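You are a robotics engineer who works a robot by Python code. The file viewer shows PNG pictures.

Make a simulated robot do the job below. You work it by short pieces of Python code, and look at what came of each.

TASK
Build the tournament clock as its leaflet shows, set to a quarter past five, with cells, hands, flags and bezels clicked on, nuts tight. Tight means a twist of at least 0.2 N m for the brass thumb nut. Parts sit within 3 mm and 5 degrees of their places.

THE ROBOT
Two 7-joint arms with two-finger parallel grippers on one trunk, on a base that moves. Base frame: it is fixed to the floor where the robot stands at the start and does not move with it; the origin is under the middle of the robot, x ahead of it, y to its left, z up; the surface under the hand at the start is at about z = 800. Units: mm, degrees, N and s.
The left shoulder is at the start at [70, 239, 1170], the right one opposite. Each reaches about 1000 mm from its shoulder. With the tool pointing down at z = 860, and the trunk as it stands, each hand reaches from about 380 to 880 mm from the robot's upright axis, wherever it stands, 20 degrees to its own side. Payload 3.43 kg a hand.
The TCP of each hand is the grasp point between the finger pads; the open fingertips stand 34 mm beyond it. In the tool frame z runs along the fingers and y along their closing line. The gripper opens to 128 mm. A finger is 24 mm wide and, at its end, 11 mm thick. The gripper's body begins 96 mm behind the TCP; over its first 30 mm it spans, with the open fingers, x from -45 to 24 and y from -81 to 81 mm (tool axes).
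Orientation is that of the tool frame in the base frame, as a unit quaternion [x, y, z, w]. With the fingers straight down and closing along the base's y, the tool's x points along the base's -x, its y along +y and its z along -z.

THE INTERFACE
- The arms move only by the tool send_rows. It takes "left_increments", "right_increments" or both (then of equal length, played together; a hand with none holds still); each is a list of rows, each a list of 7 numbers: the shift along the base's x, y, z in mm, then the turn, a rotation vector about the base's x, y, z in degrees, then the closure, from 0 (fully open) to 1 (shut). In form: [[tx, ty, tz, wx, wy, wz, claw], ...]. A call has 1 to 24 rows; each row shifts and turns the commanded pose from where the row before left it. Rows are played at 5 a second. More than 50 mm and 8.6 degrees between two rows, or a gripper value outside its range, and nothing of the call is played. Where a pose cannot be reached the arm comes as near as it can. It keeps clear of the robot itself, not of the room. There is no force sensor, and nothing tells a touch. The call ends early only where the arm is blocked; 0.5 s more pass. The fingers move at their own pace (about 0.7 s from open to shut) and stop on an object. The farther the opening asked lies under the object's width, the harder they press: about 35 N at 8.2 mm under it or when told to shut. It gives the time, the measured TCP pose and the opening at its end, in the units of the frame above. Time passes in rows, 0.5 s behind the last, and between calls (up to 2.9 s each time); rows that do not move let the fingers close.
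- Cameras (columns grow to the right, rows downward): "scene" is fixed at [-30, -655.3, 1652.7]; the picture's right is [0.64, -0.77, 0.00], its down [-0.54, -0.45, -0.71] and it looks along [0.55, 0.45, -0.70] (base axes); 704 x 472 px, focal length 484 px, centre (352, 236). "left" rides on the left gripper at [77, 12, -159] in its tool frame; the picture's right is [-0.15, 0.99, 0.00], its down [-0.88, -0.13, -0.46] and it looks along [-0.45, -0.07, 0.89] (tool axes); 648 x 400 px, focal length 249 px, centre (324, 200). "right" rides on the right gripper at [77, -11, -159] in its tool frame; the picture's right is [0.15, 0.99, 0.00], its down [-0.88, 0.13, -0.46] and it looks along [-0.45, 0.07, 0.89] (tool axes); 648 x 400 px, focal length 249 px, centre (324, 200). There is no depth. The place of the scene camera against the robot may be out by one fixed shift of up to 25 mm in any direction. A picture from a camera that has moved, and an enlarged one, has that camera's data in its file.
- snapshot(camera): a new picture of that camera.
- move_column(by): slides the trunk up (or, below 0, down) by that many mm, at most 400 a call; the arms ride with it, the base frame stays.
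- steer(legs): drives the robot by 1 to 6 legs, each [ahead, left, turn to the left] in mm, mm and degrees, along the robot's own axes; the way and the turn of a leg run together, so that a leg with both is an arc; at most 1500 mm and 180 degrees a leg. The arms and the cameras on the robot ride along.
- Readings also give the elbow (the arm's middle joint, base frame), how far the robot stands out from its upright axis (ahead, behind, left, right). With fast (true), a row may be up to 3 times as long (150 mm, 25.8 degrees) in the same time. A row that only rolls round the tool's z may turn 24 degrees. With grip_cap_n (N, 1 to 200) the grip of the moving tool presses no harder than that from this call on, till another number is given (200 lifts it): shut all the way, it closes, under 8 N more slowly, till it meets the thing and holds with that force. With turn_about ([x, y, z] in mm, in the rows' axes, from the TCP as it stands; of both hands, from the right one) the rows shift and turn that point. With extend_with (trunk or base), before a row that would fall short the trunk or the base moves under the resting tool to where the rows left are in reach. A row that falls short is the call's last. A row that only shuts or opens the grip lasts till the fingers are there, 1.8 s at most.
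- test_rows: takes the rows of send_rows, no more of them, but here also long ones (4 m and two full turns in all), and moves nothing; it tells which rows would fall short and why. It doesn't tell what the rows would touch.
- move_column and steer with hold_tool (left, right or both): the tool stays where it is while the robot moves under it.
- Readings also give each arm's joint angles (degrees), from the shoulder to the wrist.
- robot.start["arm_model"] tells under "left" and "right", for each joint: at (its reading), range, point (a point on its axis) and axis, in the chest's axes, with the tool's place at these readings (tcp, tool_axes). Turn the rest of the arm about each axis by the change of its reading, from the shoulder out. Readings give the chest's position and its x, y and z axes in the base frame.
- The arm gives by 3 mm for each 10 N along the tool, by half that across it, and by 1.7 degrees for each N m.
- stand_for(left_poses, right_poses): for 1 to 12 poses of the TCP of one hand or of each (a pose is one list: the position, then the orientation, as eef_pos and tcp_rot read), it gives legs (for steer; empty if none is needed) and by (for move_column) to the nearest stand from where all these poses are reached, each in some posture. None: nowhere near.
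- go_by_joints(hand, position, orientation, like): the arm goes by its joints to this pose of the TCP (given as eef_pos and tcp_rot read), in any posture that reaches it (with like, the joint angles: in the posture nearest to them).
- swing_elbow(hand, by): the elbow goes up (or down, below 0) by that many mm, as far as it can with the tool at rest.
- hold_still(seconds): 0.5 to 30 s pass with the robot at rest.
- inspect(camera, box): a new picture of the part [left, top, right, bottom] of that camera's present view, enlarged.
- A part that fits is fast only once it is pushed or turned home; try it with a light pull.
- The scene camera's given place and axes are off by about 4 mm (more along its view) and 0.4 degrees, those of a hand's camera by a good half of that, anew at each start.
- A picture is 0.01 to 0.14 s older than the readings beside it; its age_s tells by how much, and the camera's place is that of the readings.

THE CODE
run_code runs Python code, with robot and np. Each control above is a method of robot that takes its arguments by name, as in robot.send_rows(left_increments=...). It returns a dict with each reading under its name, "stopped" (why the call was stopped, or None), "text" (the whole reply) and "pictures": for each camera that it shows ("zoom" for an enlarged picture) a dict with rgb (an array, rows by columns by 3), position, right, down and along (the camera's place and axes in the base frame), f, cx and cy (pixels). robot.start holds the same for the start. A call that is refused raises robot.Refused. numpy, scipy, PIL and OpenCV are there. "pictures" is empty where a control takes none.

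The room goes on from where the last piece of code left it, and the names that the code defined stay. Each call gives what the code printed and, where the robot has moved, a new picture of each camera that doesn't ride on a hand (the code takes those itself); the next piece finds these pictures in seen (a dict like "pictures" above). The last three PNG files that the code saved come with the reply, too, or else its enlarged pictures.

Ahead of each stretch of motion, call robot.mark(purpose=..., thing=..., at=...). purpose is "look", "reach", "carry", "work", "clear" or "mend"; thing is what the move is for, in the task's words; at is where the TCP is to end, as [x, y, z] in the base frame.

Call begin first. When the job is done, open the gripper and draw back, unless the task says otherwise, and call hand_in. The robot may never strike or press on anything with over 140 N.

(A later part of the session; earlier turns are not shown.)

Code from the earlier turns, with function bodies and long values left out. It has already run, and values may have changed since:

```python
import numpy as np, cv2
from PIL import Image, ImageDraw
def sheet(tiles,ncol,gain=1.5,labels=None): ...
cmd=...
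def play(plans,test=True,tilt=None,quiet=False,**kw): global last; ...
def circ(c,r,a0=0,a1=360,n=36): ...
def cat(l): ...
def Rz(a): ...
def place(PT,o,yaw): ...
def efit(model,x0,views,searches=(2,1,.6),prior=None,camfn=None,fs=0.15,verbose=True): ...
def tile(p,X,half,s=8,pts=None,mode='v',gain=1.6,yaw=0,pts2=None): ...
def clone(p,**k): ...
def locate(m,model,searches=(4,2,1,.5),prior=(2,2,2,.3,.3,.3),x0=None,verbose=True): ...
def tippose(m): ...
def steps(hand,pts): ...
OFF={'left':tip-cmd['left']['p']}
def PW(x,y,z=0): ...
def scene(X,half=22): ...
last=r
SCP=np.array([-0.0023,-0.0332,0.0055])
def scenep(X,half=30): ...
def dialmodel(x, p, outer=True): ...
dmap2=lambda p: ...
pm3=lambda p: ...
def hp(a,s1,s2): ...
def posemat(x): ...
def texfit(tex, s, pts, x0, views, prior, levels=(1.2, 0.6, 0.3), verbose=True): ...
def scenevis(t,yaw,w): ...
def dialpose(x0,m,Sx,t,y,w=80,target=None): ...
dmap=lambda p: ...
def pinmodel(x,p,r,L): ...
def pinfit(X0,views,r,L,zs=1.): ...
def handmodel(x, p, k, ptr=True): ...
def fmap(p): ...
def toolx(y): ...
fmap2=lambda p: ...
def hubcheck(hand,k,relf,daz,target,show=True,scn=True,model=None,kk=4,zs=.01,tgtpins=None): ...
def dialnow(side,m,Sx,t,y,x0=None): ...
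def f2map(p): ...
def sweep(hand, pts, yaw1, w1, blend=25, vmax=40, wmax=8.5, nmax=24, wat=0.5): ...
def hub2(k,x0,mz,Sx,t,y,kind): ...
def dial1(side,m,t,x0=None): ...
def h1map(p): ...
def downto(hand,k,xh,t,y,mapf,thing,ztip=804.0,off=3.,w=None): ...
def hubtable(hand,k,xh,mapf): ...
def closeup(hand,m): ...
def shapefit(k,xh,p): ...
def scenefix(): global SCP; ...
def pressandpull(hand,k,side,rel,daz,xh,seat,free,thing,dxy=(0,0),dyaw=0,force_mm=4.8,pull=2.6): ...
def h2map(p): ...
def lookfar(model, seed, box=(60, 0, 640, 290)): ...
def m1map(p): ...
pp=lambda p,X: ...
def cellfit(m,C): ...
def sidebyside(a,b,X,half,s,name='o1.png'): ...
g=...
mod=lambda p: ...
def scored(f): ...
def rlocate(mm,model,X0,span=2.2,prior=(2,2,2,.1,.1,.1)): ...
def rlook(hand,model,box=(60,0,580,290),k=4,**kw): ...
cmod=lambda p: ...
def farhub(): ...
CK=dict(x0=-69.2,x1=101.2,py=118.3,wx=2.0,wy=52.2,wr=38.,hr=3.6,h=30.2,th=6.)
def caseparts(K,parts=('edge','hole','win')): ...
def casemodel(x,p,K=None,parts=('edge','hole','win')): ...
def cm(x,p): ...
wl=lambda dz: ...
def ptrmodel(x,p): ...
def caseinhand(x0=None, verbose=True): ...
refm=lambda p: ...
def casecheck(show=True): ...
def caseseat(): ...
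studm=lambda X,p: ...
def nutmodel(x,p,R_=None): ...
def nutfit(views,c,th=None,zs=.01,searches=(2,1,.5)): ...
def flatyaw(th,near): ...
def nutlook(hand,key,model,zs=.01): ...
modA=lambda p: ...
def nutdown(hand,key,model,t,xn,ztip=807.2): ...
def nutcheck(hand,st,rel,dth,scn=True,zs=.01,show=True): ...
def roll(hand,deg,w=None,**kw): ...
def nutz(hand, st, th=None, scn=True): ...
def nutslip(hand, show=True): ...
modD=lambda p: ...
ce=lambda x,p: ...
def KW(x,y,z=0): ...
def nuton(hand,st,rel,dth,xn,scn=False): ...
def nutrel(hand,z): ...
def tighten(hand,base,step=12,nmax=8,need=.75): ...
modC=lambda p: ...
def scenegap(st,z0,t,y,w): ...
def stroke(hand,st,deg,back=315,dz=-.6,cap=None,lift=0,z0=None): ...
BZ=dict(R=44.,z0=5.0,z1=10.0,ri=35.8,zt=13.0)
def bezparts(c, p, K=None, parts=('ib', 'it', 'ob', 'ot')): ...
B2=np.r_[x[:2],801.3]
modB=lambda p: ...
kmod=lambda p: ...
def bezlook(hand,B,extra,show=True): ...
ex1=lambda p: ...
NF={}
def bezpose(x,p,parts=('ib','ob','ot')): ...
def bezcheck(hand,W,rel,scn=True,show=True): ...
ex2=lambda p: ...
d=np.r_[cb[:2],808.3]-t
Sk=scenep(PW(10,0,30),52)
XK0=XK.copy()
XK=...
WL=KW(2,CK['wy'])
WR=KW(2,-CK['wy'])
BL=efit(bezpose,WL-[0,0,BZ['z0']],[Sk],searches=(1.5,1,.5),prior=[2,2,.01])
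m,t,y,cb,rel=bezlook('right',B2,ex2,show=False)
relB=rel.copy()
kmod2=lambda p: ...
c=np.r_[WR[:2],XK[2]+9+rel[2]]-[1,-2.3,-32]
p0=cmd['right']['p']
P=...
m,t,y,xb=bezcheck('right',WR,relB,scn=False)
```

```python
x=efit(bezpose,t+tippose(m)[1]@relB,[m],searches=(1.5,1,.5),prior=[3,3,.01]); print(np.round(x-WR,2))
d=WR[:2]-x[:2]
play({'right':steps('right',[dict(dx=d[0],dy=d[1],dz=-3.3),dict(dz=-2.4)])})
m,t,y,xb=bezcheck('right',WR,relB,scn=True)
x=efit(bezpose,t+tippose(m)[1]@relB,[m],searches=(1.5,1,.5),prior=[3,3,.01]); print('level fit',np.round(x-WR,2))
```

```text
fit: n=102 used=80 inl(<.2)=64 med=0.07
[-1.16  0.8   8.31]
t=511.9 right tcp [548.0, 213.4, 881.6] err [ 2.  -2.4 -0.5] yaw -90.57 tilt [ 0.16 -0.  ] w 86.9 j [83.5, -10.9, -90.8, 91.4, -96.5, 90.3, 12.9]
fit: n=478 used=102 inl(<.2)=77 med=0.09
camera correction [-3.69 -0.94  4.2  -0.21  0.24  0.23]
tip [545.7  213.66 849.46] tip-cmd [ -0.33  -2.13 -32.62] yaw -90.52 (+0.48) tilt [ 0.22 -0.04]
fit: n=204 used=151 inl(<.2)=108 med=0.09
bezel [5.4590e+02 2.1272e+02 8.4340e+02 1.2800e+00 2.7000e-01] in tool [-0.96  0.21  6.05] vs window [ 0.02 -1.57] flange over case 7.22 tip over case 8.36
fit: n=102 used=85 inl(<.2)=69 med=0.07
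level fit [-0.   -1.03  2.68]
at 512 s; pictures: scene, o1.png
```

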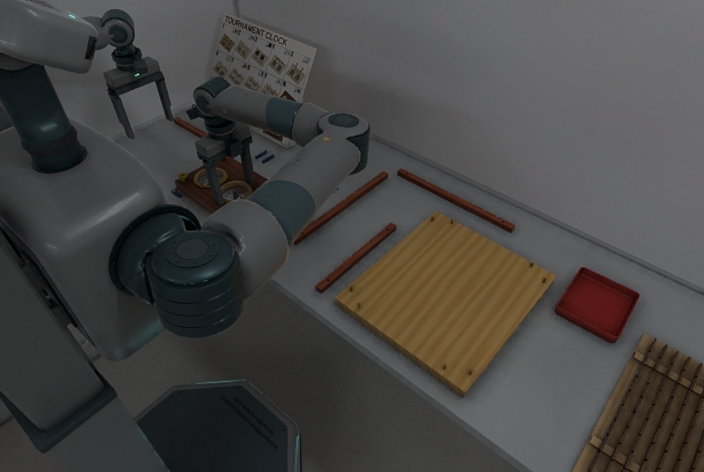

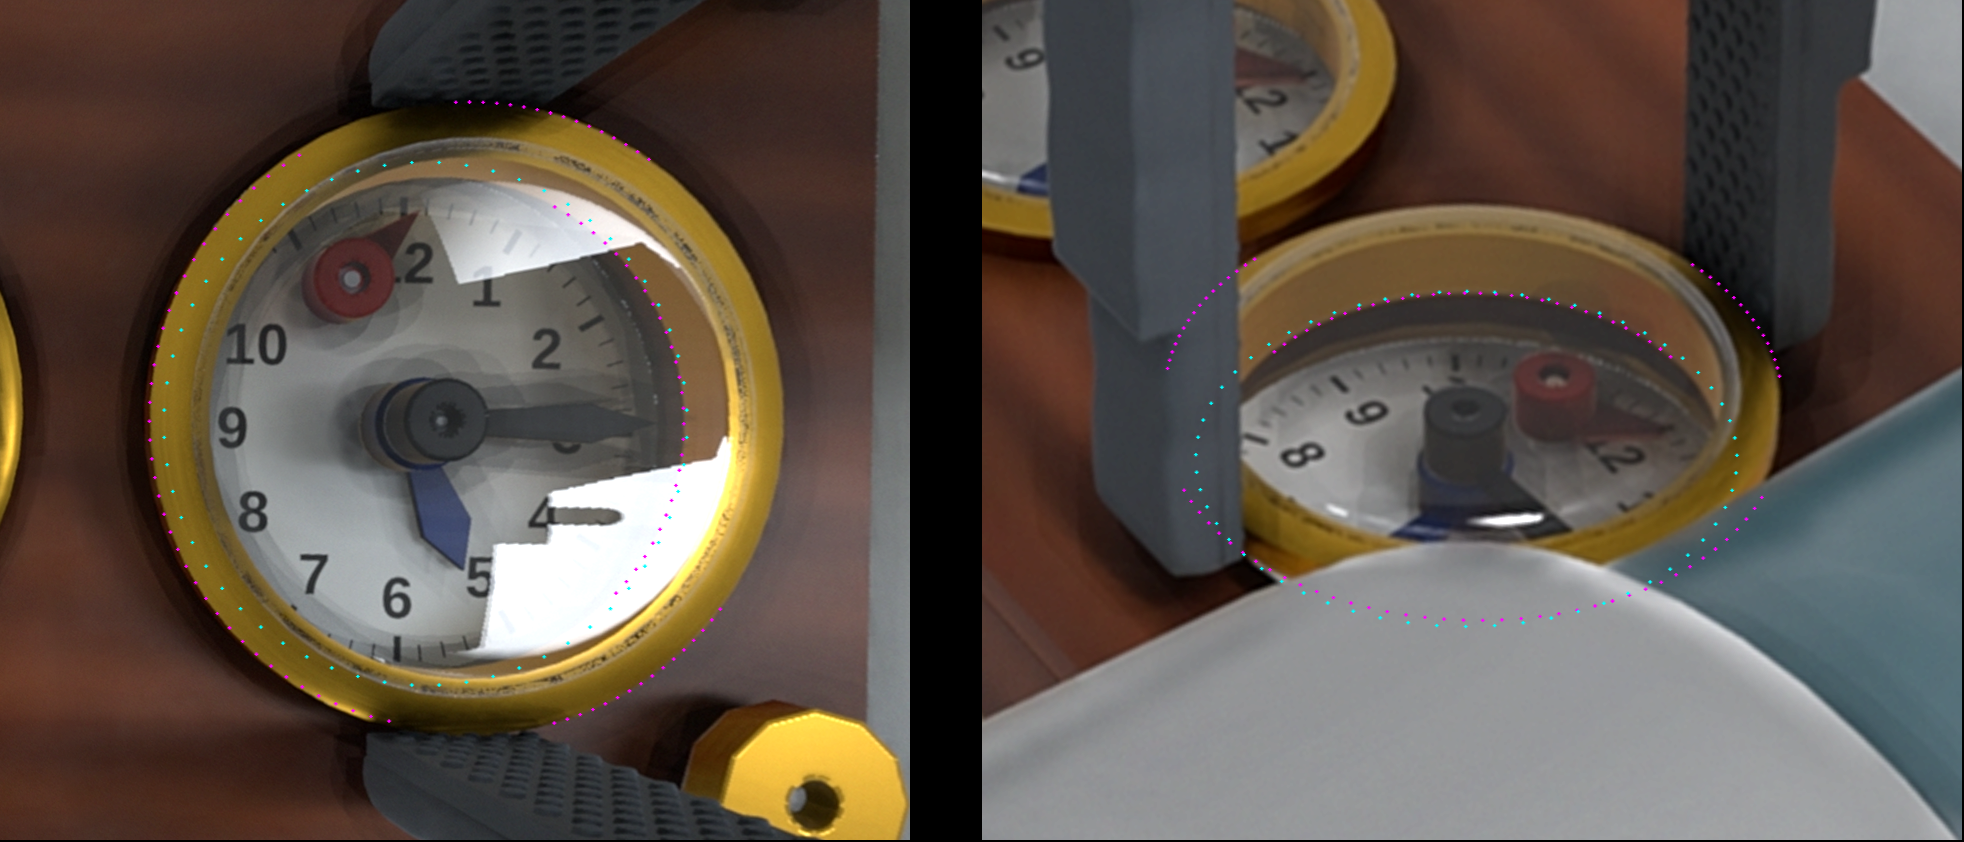

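```python
relB=np.array([-.8,.2,5.9])
play({'right':steps('right',[dict(dy=1.4,dz=-.8),dict()])})
m,t,y,xb=bezcheck('right',WR,relB,scn=True,show=False); d=WR[:2]-xb[:2]
if np.linalg.norm(d)<1.2:
    robot.mark(purpose='work',thing='bezel',at=(cmd['right']['p']+[d[0],d[1],-6.5]).tolist())
    dz=2.3-(xb[2]+BZ['z0']-XK[2])
    play({'right':steps('right',[dict(dx=d[0]*.8,dy=d[1]*.8,dz=dz*.2),dict(dz=dz*.4),dict(dz=dz*.4)])})
    m,t,y,xb=bezcheck('right',WR,relB,scn=True)
```

```text
t=512.8 right tcp [546.2, 214.7, 880.1] err [ 0.2 -2.5 -1.2] yaw -90.57 tilt [ 0.16 -0.  ] w 86.9 j [83.5, -11.0, -90.8, 91.2, -96.6, 90.2, 12.8]
fit: n=478 used=103 inl(<.2)=81 med=0.09
camera correction [-2.32 -0.65  3.35 -0.21  0.08  0.17]
tip [545.9 214.8 848.9] tip-cmd [ -0.13  -2.39 -32.38] yaw -90.51 (+0.49) tilt [ 0.2  -0.12]
fit: n=204 used=152 inl(<.2)=109 med=0.08
bezel [5.4611e+02 2.1384e+02 8.4277e+02 1.1900e+00 2.0000e-01] in tool [-0.97  0.2   6.12] vs window [ 0.23 -0.45] flange over case 6.60 tip over case 7.80
t=513.7 right tcp [545.8, 214.5, 877.6] err [-0.  -3.1  0.6] yaw -90.57 tilt [ 0.16 -0.  ] w 86.9 j [83.2, -11.1, -91.1, 91.1, -96.8, 90.0, 12.9]
fit: n=478 used=103 inl(<.2)=82 med=0.08
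camera correction [-3.14  0.51  3.46 -0.2   0.29  0.33]
tip [545.52 214.94 845.24] tip-cmd [ -0.32  -2.61 -31.74] yaw -90.51 (+0.49) tilt [ 0.32 -0.08]
fit: n=204 used=148 inl(<.2)=106 med=0.10
bezel [5.4577e+02 2.1401e+02 8.3923e+02 1.3200e+00 3.2000e-01] in tool [-0.96  0.25  6.01] vs window [-0.1  -0.28] flange over case 3.05 tip over case 4.14
at 514 s; pictures: scene, o0.png, o1.png
```

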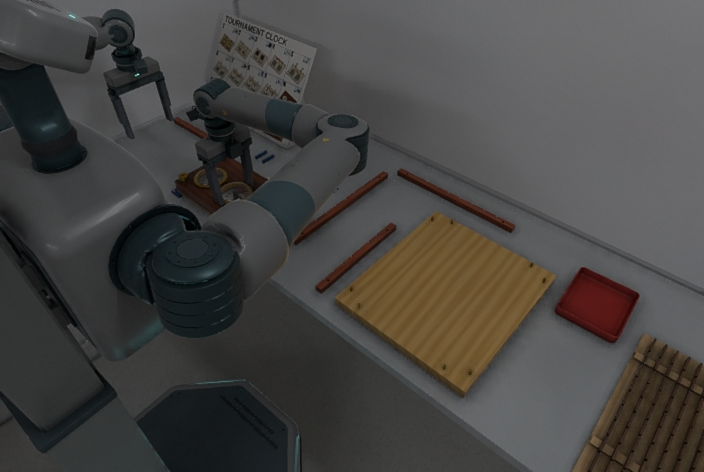

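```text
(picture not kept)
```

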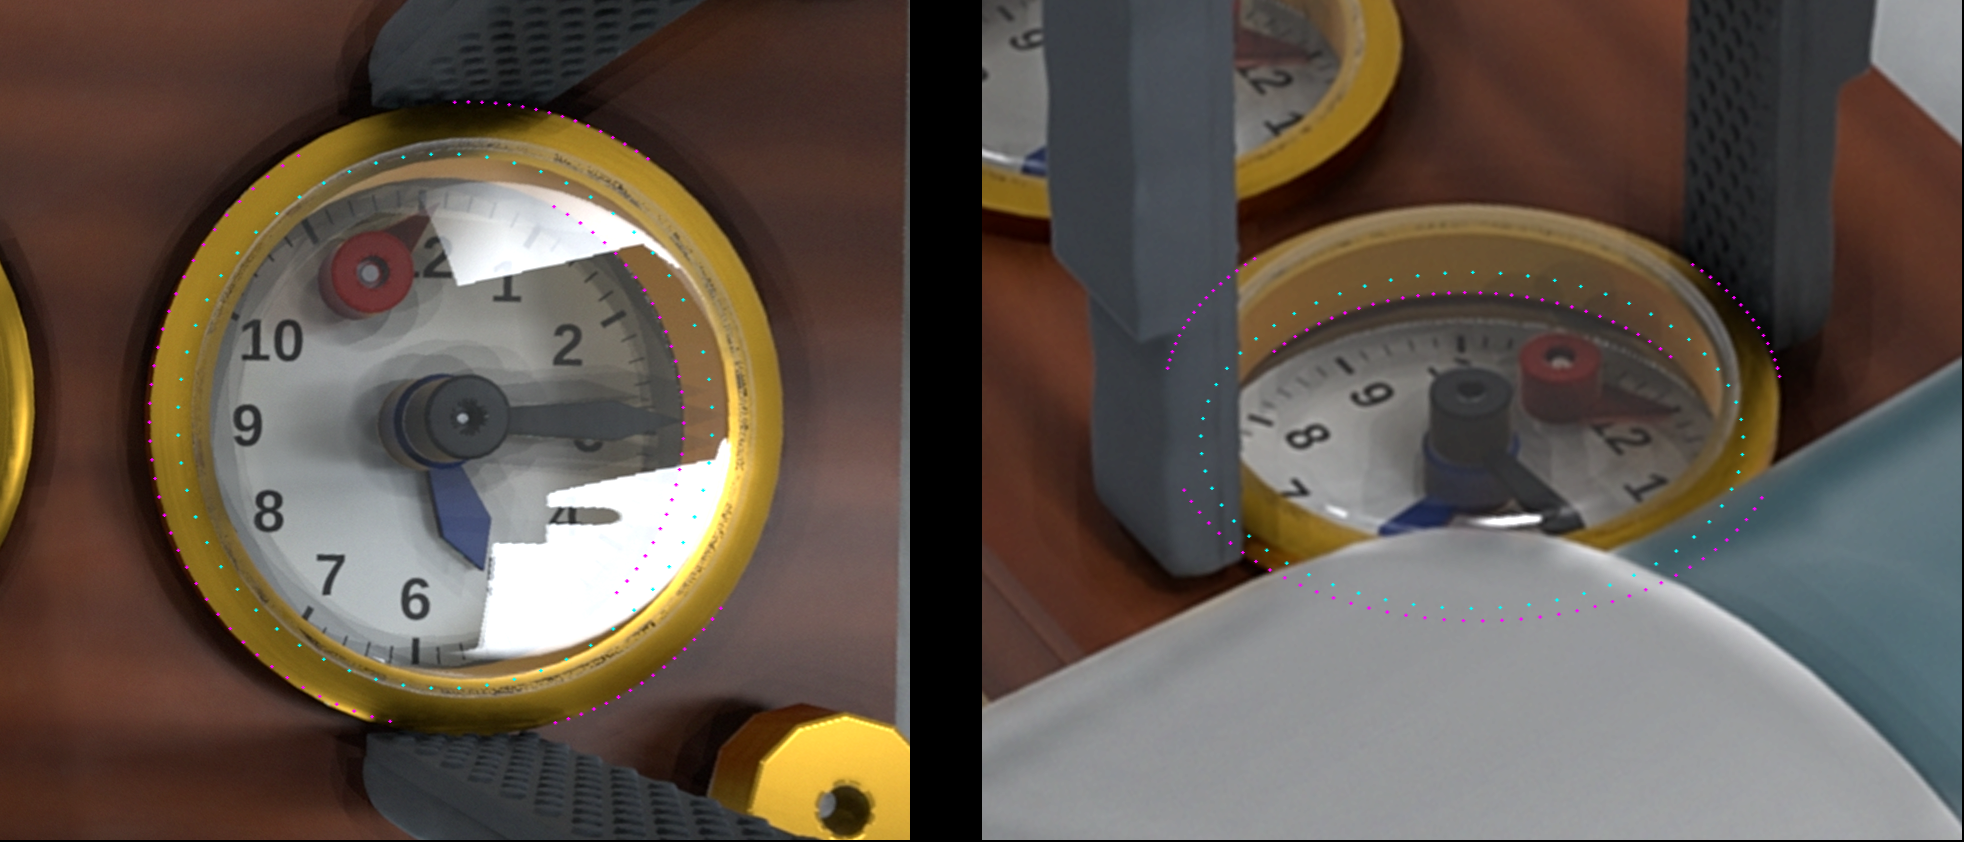

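```python
play({'right':steps('right',[dict(dy=.2,dz=-1.8),dict(dz=-2.2),dict(dz=-2.2),dict(dz=-2.2)])},grip_cap_n=30)
m,t,y,xb=bezcheck('right',WR,relB); z0=t[2]; print('press mm',OFF['right'][2]+31.8)
S_a=scene(KW(10,0,0),52)
```

```text
t=514.6 right tcp [546.2, 215.0, 873.7] err [ 0.4 -2.8  5.1] yaw -90.73 tilt [0. 0.] w 86.8 j [82.9, -11.2, -91.4, 90.7, -97.1, 89.9, 12.6]
fit: n=478 used=99 inl(<.2)=81 med=0.08
camera correction [-3.23 -0.69  3.99 -0.2   0.11  0.31]
tip [545.85 214.82 842.26] tip-cmd [ 1.000e-02 -2.930e+00 -2.632e+01] yaw -90.50 (+0.50) tilt [ 0.16 -0.15]
fit: n=204 used=139 inl(<.2)=95 med=0.14
bezel [5.4613e+02 2.1364e+02 8.3562e+02 1.2000e-01 9.6000e-01] in tool [-1.2   0.27  6.64] vs window [ 0.25 -0.66] flange over case -0.56 tip over case 1.16
press mm 5.480204827455669
at 515 s; pictures: scene, o1.png
```

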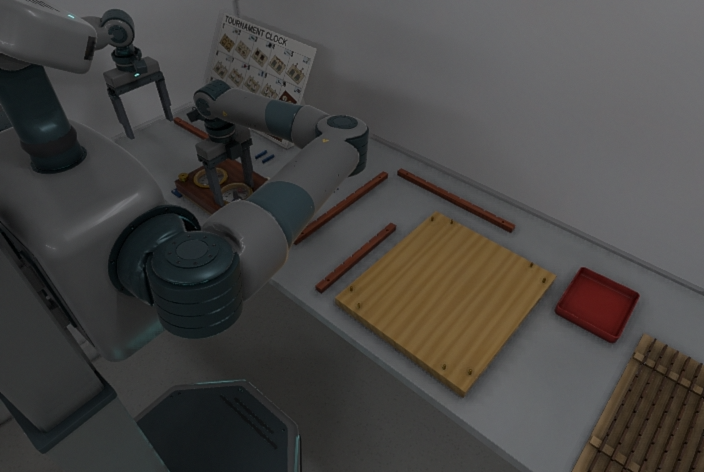

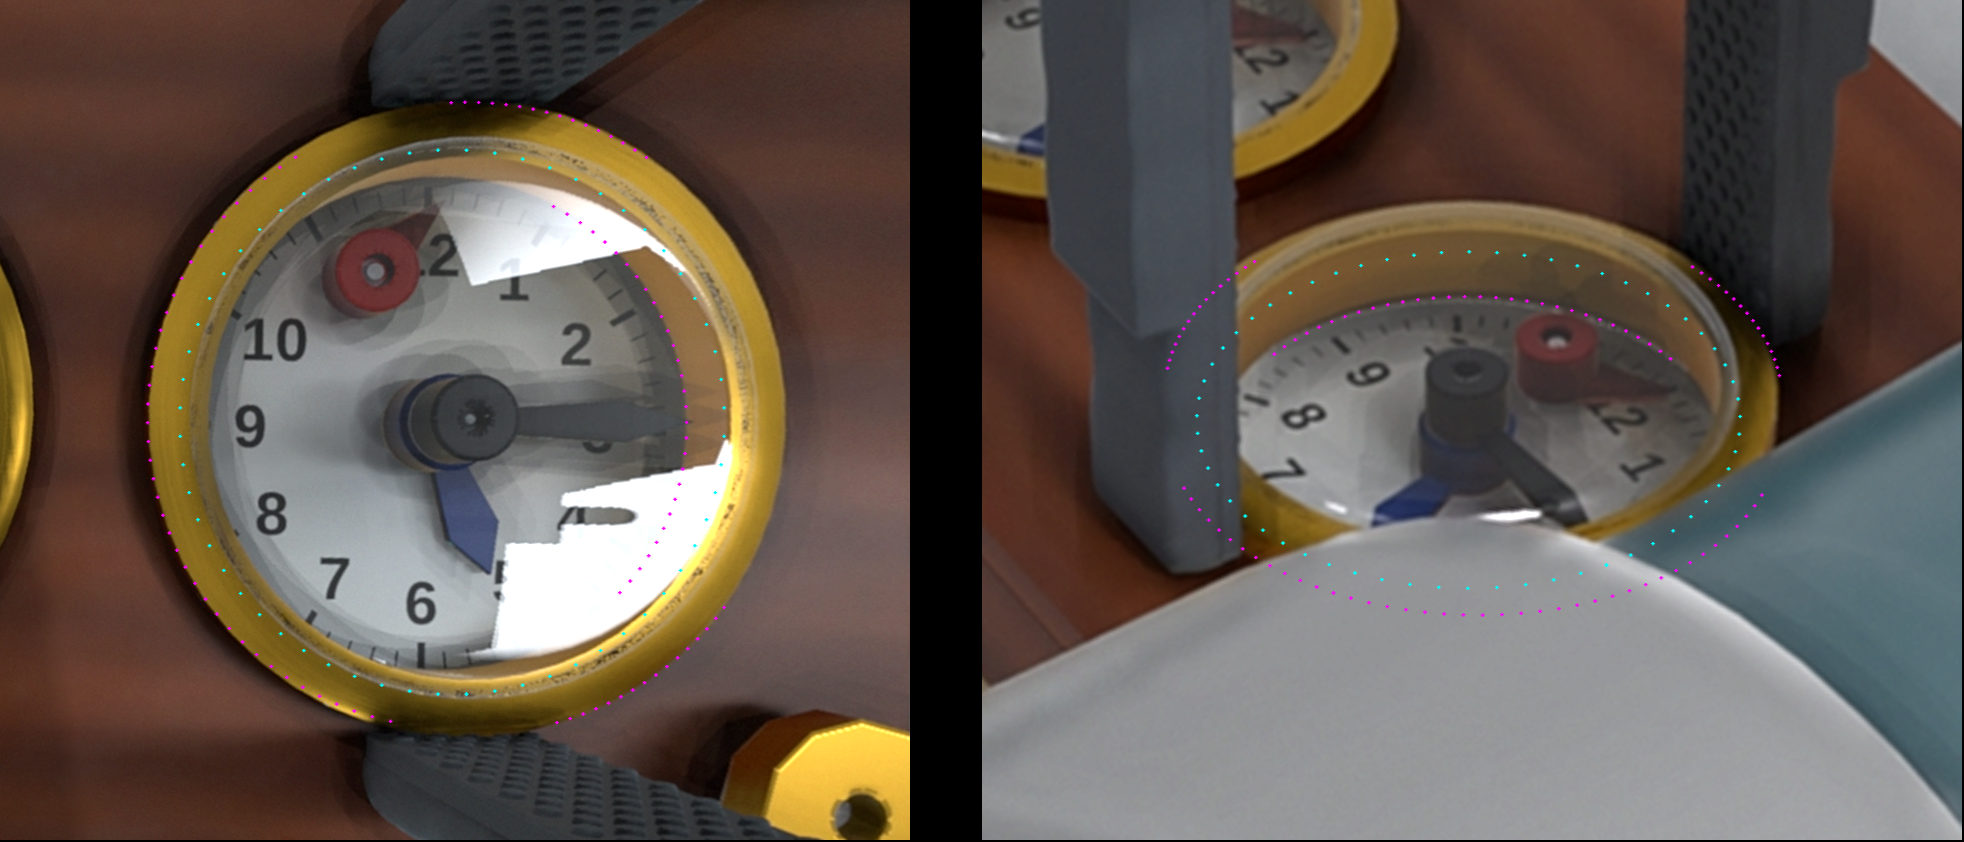

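```python
play({'right':steps('right',[dict(dz=4.5),dict(dz=2.8),dict(dz=2.2),dict()])},grip_cap_n=24)
S_b=scene(KW(10,0,0),52)
Image.fromarray(np.clip(np.dstack([g(S_a),g(S_b),g(S_b)])*2.6,0,255).astype(np.uint8)).resize((1680,1200)).save('o2.png')
m,t,y,xb=bezcheck('right',WR,relB,scn=False,show=False)
```

```text
t=515.9 right tcp [546.1, 214.5, 879.3] err [ 0.3 -3.3  1.2] yaw -90.65 tilt [-0.08  0.08] w 86.9 j [83.3, -11.1, -91.1, 91.1, -96.7, 90.1, 12.9]
fit: n=478 used=103 inl(<.2)=84 med=0.08
camera correction [-2.82 -2.24  3.94 -0.2   0.18  0.22]
tip [545.17 214.29 846.17] tip-cmd [ -0.68  -3.46 -31.91] yaw -90.47 (+0.53) tilt [ 0.17 -0.08]
fit: n=102 used=89 inl(<.2)=73 med=0.05
bezel [5.4544e+02 2.1321e+02 8.4042e+02 9.0000e-01 1.5000e-01] in tool [-1.1   0.28  5.75] vs window [-0.43 -1.08] flange over case 4.25 tip over case 5.08
at 516 s; pictures: scene, o2.png, o0.png
```

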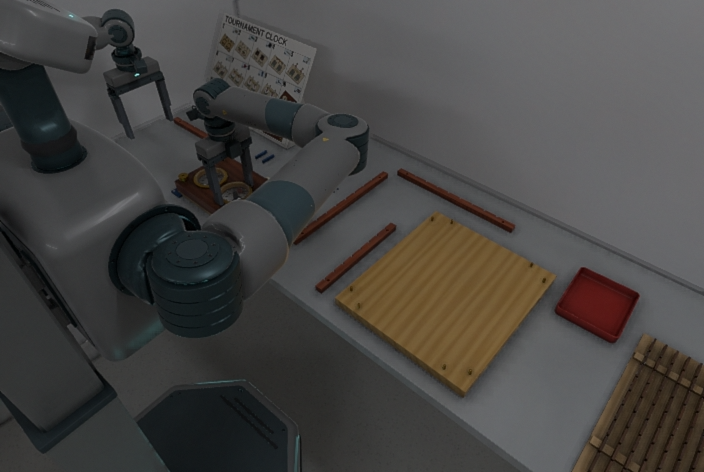

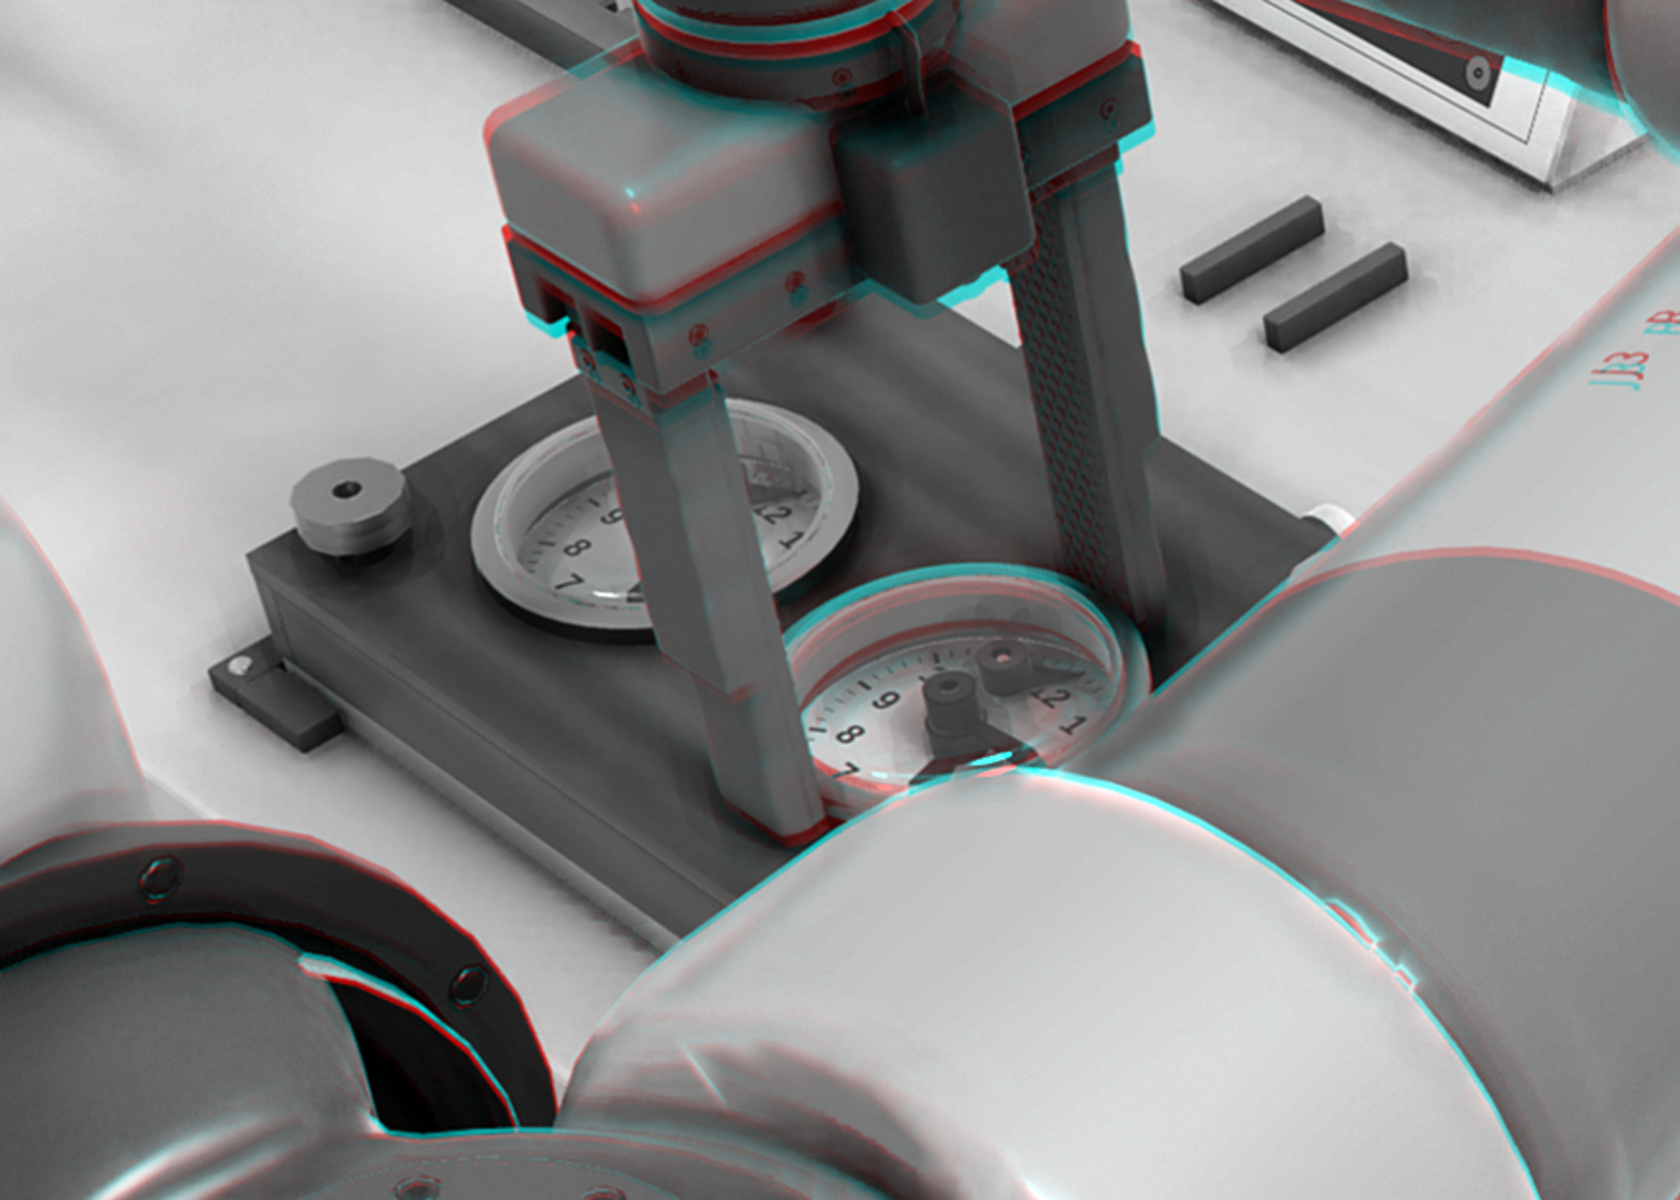

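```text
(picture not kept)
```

```python
robot.mark(purpose='mend',thing='bezel',at=(cmd['right']['p']+[.3,.6,-4]).tolist())
play({'right':steps('right',[dict(dz=4,dx=.3,dy=.7),dict(dz=4),dict(dz=-2.5),dict(dz=-2.5)])})
m,t,y,xb=bezcheck('right',WR,relB,scn=True,show=False)
```

```text
t=517.0 right tcp [545.1, 215.4, 881.7] err [-1.  -3.1  0.6] yaw -90.65 tilt [-0.08  0.08] w 86.9 j [83.5, -11.3, -90.9, 90.9, -96.4, 90.3, 12.9]
fit: n=478 used=109 inl(<.2)=89 med=0.09
camera correction [-2.87  0.22  3.02 -0.2   0.16  0.32]
tip [545.37 215.88 848.88] tip-cmd [ -0.78  -2.57 -32.2 ] yaw -90.46 (+0.54) tilt [ 0.19 -0.05]
fit: n=204 used=156 inl(<.2)=120 med=0.08
bezel [5.4562e+02 2.1486e+02 8.4324e+02 9.6000e-01 5.4000e-01] in tool [-1.03  0.25  5.64] vs window [-0.26  0.57] flange over case 7.06 tip over case 7.78
at 517 s; pictures: scene, o0.png
```

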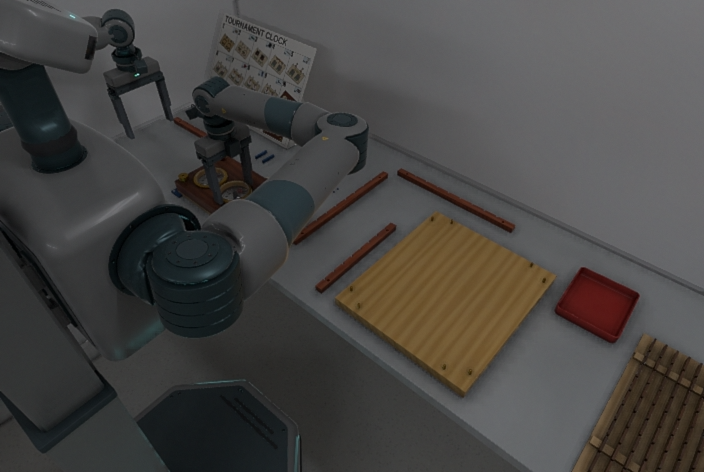

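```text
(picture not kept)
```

```python
d=WR[:2]-xb[:2]; dz=2.7-(t[2]-XK[2])
play({'right':steps('right',[dict(dx=d[0],dy=d[1]*.8,dz=dz*.3),dict(dz=dz*.4),dict(dz=dz*.3)])})
m,t,y,xb=bezcheck('right',WR,relB,scn=True,show=False)
if 1.8<t[2]-XK[2]<3.8:
    play({'right':steps('right',[dict(w=93),dict()])})
    m,t,y,xb=bezcheck('right',WR,np.array([-.5,.2,t[2]-XK[2]+4.9]),scn=True)
```

```text
t=517.8 right tcp [548.3, 214.6, 877.9] err [ 1.9 -3.4  1.9] yaw -90.65 tilt [0. 0.] w 86.9 j [83.3, -11.1, -91.2, 90.8, -96.8, 90.0, 12.6]
fit: n=478 used=101 inl(<.2)=84 med=0.07
camera correction [-3.9  -0.57  4.43 -0.2   0.13  0.21]
tip [546.67 215.25 845.54] tip-cmd [  0.27  -2.74 -30.46] yaw -90.42 (+0.58) tilt [ 0.23 -0.16]
fit: n=204 used=144 inl(<.2)=105 med=0.10
bezel [5.4694e+02 2.1423e+02 8.3982e+02 1.4300e+00 3.5000e-01] in tool [-1.04  0.26  5.71] vs window [ 1.06 -0.06] flange over case 3.65 tip over case 4.44
at 518 s; pictures: scene, o0.png
```

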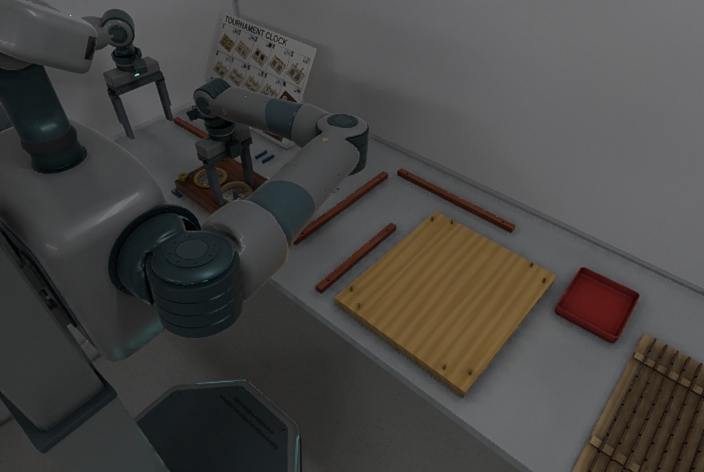

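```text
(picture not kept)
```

```python
play({'right':steps('right',[dict(dx=-1.0,dz=-1.3),dict()])})
m,t,y,xb=bezcheck('right',WR,relB,scn=True,show=False)
if 1.5<t[2]-XK[2]<3.8:
    play({'right':steps('right',[dict(w=93),dict()])})
    m,t,y,xb=bezcheck('right',WR,np.array([-.5,.2,t[2]-XK[2]+4.9]),scn=True)
```

```text
t=518.4 right tcp [546.8, 215.3, 874.7] err [ 1.4 -2.7  0. ] yaw -90.65 tilt [-0.32  0.16] w 86.9 j [83.1, -11.3, -91.4, 90.7, -96.9, 90.0, 12.7]
fit: n=478 used=104 inl(<.2)=86 med=0.07
camera correction [-2.86 -1.25  3.7  -0.21  0.19  0.23]
tip [546.04 215.37 842.73] tip-cmd [  0.64  -2.62 -31.97] yaw -90.50 (+0.50) tilt [-0.05 -0.09]
fit: n=204 used=135 inl(<.2)=100 med=0.11
bezel [5.4630e+02 2.1442e+02 8.3705e+02 2.0700e+00 2.6000e-01] in tool [-0.94  0.26  5.68] vs window [0.43 0.13] flange over case 0.87 tip over case 1.63
t=519.2 right tcp [545.6, 214.3, 872.9] err [ 0.2 -3.7 -1.8] yaw -90.65 tilt [-0.08  0.08] w 92.9 j [83.1, -11.3, -91.5, 90.6, -96.9, 89.9, 12.7]
fit: n=478 used=113 inl(<.2)=81 med=0.07
camera correction [-3.51 -0.56  4.65 -0.21  0.04  0.11]
tip [545.75 215.82 841.82] tip-cmd [  0.34  -2.17 -32.88] yaw -90.53 (+0.47) tilt [-0.05 -0.14]
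fit: n=204 used=135 inl(<.2)=85 med=0.15
bezel [ 5.4605e+02  2.1372e+02  8.3604e+02 -4.7000e-01  1.1600e+00] in tool [-2.09  0.31  5.78] vs window [ 0.18 -0.57] flange over case -0.14 tip over case 0.72
at 519 s; pictures: scene, o0.png, o1.png
```

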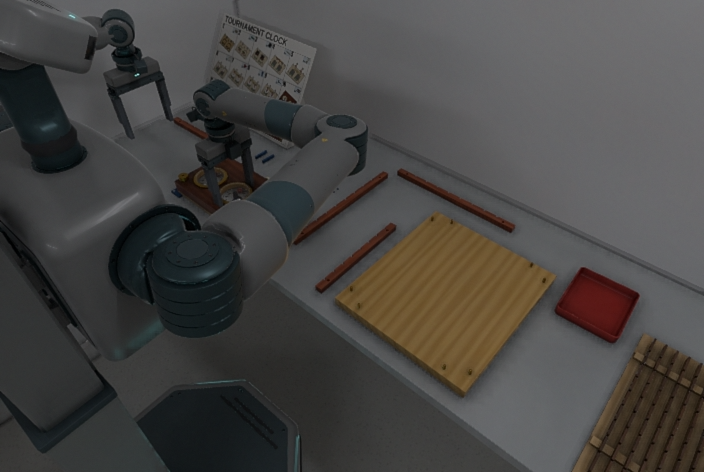

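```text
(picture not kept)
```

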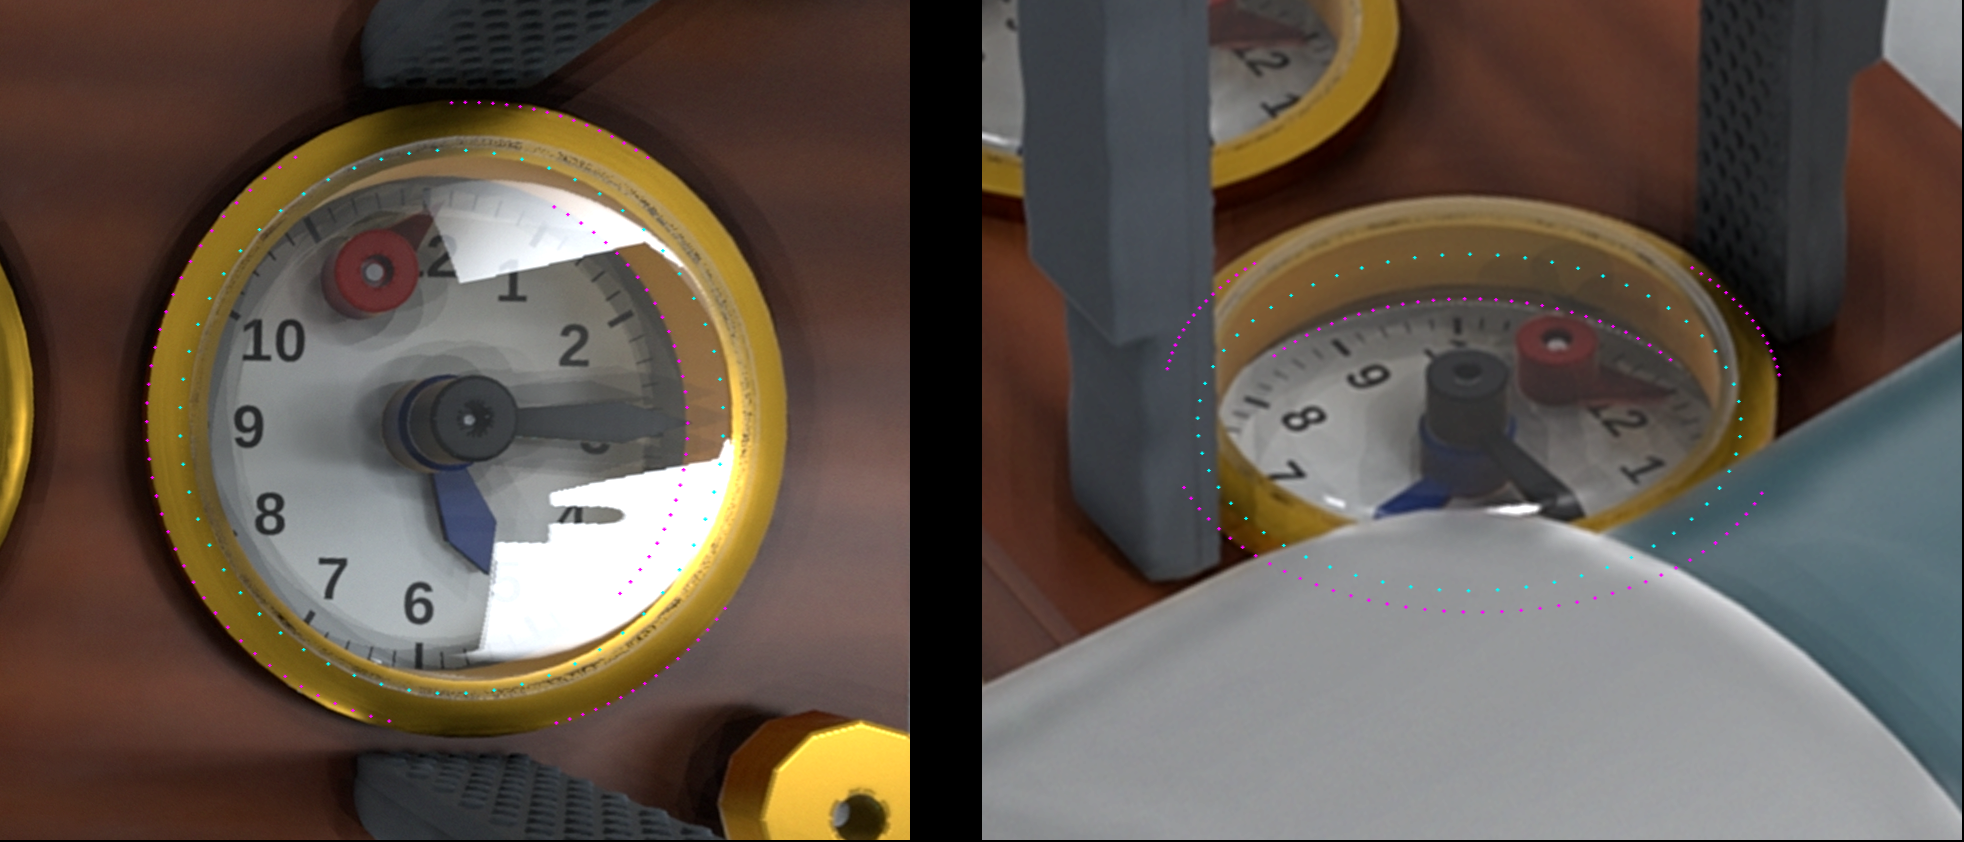

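```python
play({'right':steps('right',[dict(dz=2.6,dy=-1.2),dict()])})
m,t,y=rlook('right',kmod2,box=(20,0,630,290),prior=(2,2,2,.03,.03,.1)); print('tip over case',t[2]-XK[2],np.round(t[:2]-WR[:2],2))
Sx=locate(scene(KW(10,0,0),52),kmod2,x0=np.r_[0,0,0,SCP],searches=(1.5,1,.5),prior=(.001,.001,.001,.1,.1,.1),verbose=False)
def farrim(x,p):
    c=np.array(x[:3]); v=np.array(p['position'])-c; az=np.degrees(np.arctan2(v[1],v[0]))
    return cat([circ(c,BZ['ri'],az+130,az+230,n=30)])
def topsil(c,p,r=38.2,z=12.6):
    v=np.array(p['position'])-c; az=np.degrees(np.arctan2(v[1],v[0])); return circ(c+[0,0,z],r,az+150,az+210,n=24)
Sk0=clone(Sk)
zL=efit(lambda x,p:topsil(BL,p,z=x[0]),[12.6],[Sk0],searches=(2,1,.5),prior=[3]); print('left top',zL)
zR=efit(lambda x,p:topsil(WR-[0,0,BZ['z0']],p,z=x[0]),[zL[0]+1],[Sx],searches=(1.5,1,.5),prior=[3]); print('right top',zR)
sheet([tile(Sx,WR+[0,0,2],(70,50),9,topsil(WR-[0,0,BZ['z0']],Sx,z=zL[0])[0],gain=2,pts2=bezpose(WR-[0,0,BZ['z0']],Sx)[0])],1,1).save('o1.png')
```

```text
t=519.8 right tcp [547.2, 214.8, 875.7] err [ 1.8 -2.  -1.6] yaw -90.65 tilt [-0.08  0.08] w 92.9 j [83.2, -11.2, -91.3, 90.9, -96.7, 90.0, 12.7]
fit: n=478 used=117 inl(<.2)=90 med=0.08
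camera correction [-3.35 -1.06  4.41 -0.2   0.15  0.28]
tip [545.86 214.52 843.8 ] tip-cmd [  0.46  -2.27 -33.49] yaw -90.47 (+0.53) tilt [ 0.01 -0.03]
tip over case 2.705506245258789 [-0.02  0.23]
fit: n=24 used=24 inl(<.2)=24 med=0.04
left top [14.37191185]
fit: n=24 used=24 inl(<.2)=22 med=0.07
right top [15.97597596]
at 520 s; pictures: scene, o1.png
```

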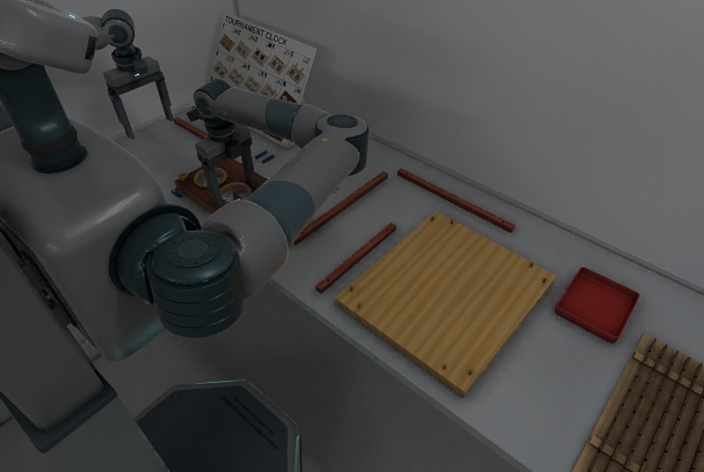

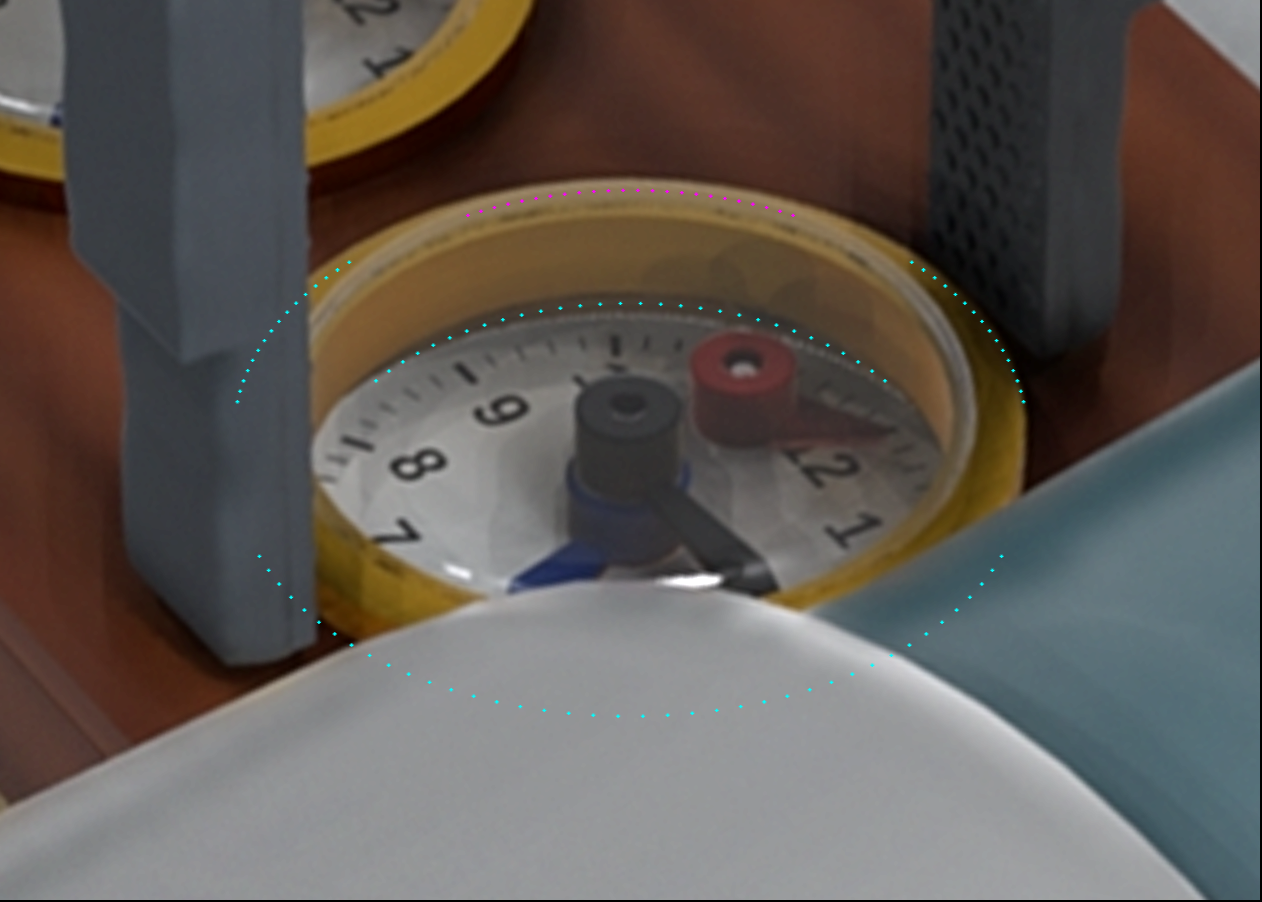

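```python
play({'right':steps('right',[dict(dz=1.3),dict(w=0),dict()])},grip_cap_n=30)
m,t,y=rlook('right',kmod2,box=(20,0,630,290),prior=(2,2,2,.03,.03,.1)); print('tip over case',t[2]-XK[2],np.round(t[:2]-WR[:2],2))
def bezheight():
    Sx=locate(scene(KW(10,0,0),52),kmod2,x0=np.r_[0,0,0,SCP],searches=(1.5,1,.5),prior=(.001,.001,.001,.1,.1,.1),verbose=False)
    z=efit(lambda x,p:topsil(WR-[0,0,BZ['z0']],p,z=x[0]),[zL[0]+.7],[Sx],searches=(1.5,1,.5),prior=[3],verbose=False); print('bezel over its seat %.2f'%(z[0]-zL[0]))
    sheet([tile(Sx,WR+[0,0,2],(70,50),9,topsil(WR-[0,0,BZ['z0']],Sx,z=zL[0])[0],gain=2,pts2=bezpose(WR-[0,0,BZ['z0']],Sx)[0])],1,1).save('o1.png')
bezheight()
if 3.2<t[2]-XK[2]<5.3 and last['right_gripper_width']>85:
    robot.mark(purpose='work',thing='bezel',at=(cmd['right']['p']+[0,0,-3]).tolist())
    play({'right':steps('right',[dict(dz=-2.5),dict(dz=-2.5),dict(dz=-2.2),dict(dz=-2.)])})
    m,t,y=rlook('right',kmod2,box=(20,0,630,290),prior=(2,2,2,.03,.03,.1)); print('tip over case',t[2]-XK[2],'press mm',OFF['right'][2]+31.8)
    bezheight(); S_a=scene(KW(10,0,0),52)
```

```text
t=520.8 right tcp [546.4, 215.6, 878.5] err [ 1.  -1.2 -0.1] yaw -90.73 tilt [-0.48  0.17] w 86.8 j [83.4, -11.4, -91.2, 90.5, -96.3, 90.4, 12.6]
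fit: n=478 used=103 inl(<.2)=84 med=0.08
camera correction [-2.22 -0.84  3.58 -0.2   0.24  0.24]
tip [545.88 214.95 846.1 ] tip-cmd [  0.48  -1.85 -32.49] yaw -90.50 (+0.50) tilt [-0.29  0.1 ]
tip over case 5.009628058155158 [0.   0.65]
bezel over its seat 0.43
t=521.9 right tcp [545.7, 214.0, 875.4] err [ 0.3 -2.8  6. ] yaw -90.49 tilt [-0.4   0.08] w 86.9 j [83.1, -11.4, -91.5, 90.5, -96.7, 90.1, 12.6]
fit: n=478 used=100 inl(<.2)=80 med=0.07
camera correction [-3.74 -0.95  3.98 -0.2   0.21  0.27]
tip [545.83 214.34 843.25] tip-cmd [  0.43  -2.45 -26.14] yaw -90.50 (+0.50) tilt [-0.23 -0.01]
tip over case 2.156784999693514 press mm 5.657247523357842
bezel over its seat 0.18
at 522 s; pictures: scene, o1.png
```

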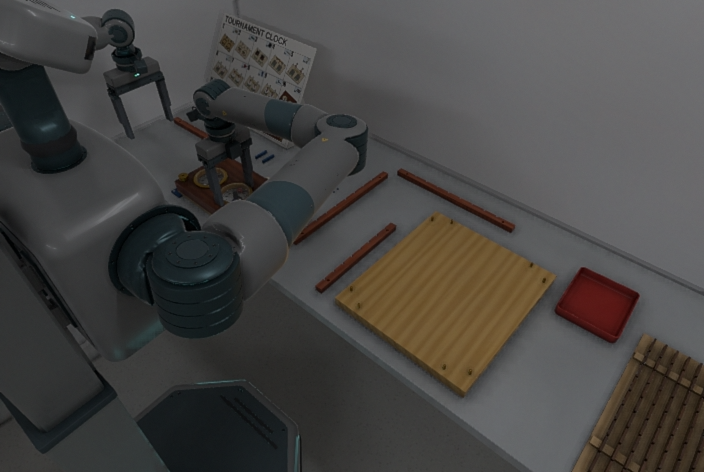

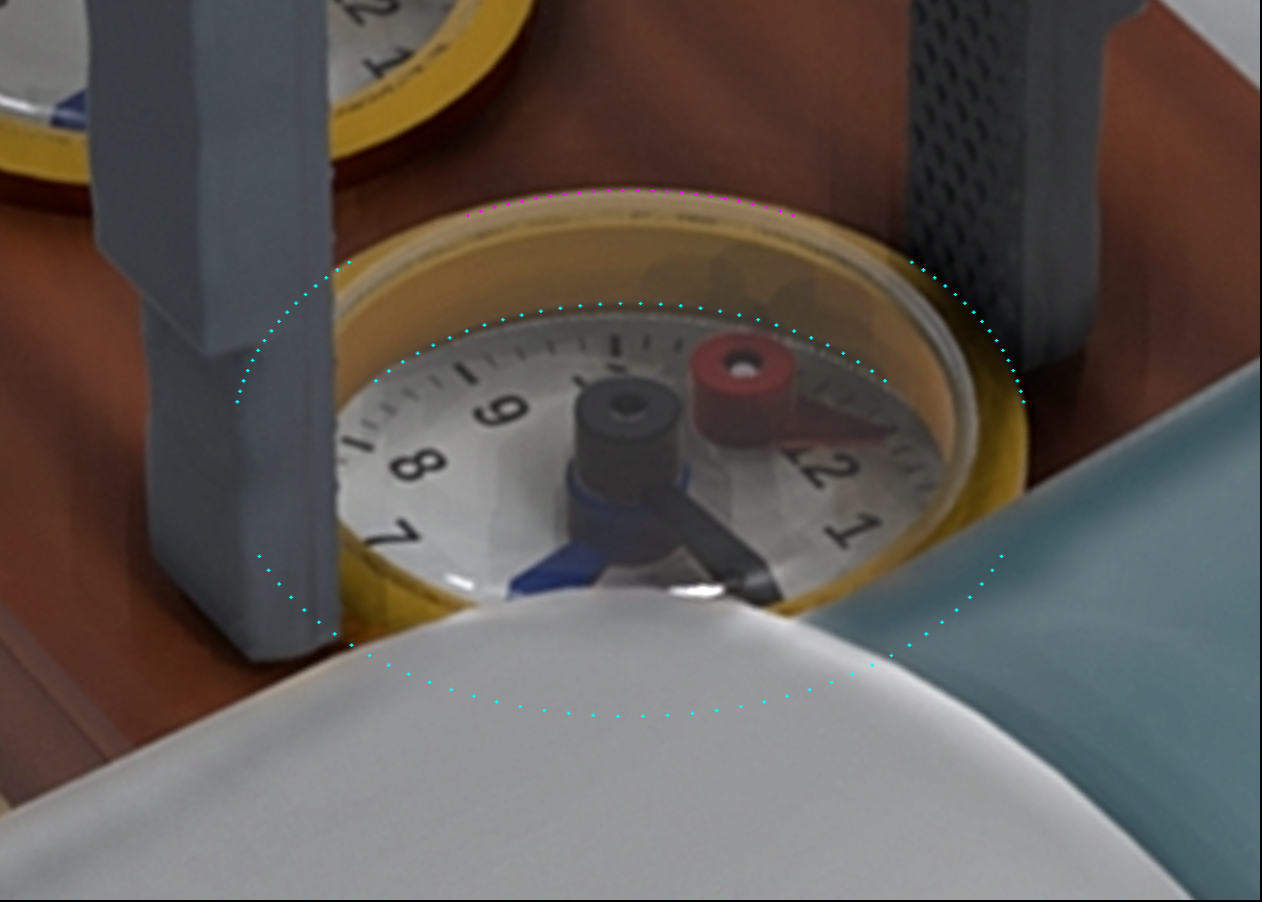

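```python
play({'right':steps('right',[dict(dz=4.7),dict(dz=2.6),dict(dz=2.0),dict()])})
S_b=scene(KW(10,0,0),52)
Image.fromarray(np.clip(np.dstack([g(S_a),g(S_b),g(S_b)])*2.6,0,255).astype(np.uint8)).resize((1680,1200)).save('o2.png')
m,t,y,xb=bezcheck('right',WR,np.array([-.5,.2,7.1]),scn=False,show=False)
```

```text
t=522.8 right tcp [545.6, 214.1, 875.3] err [ 0.2 -2.7 -3.4] yaw -90.49 tilt [-0.32  0.  ] w 86.8 j [83.3, -11.3, -91.5, 91.0, -96.8, 90.1, 13.0]
fit: n=478 used=101 inl(<.2)=81 med=0.08
camera correction [-3.84 -0.95  4.12 -0.21  0.14  0.25]
tip [545.84 214.36 842.96] tip-cmd [  0.44  -2.44 -35.74] yaw -90.49 (+0.51) tilt [-0.24 -0.18]
fit: n=102 used=78 inl(<.2)=60 med=0.07
bezel [ 5.4608e+02  2.1375e+02  8.3604e+02  8.5000e-01 -5.0000e-02] in tool [-0.58  0.22  6.92] vs window [ 0.21 -0.54] flange over case -0.13 tip over case 1.86
at 523 s; pictures: scene, o2.png, o0.png
```

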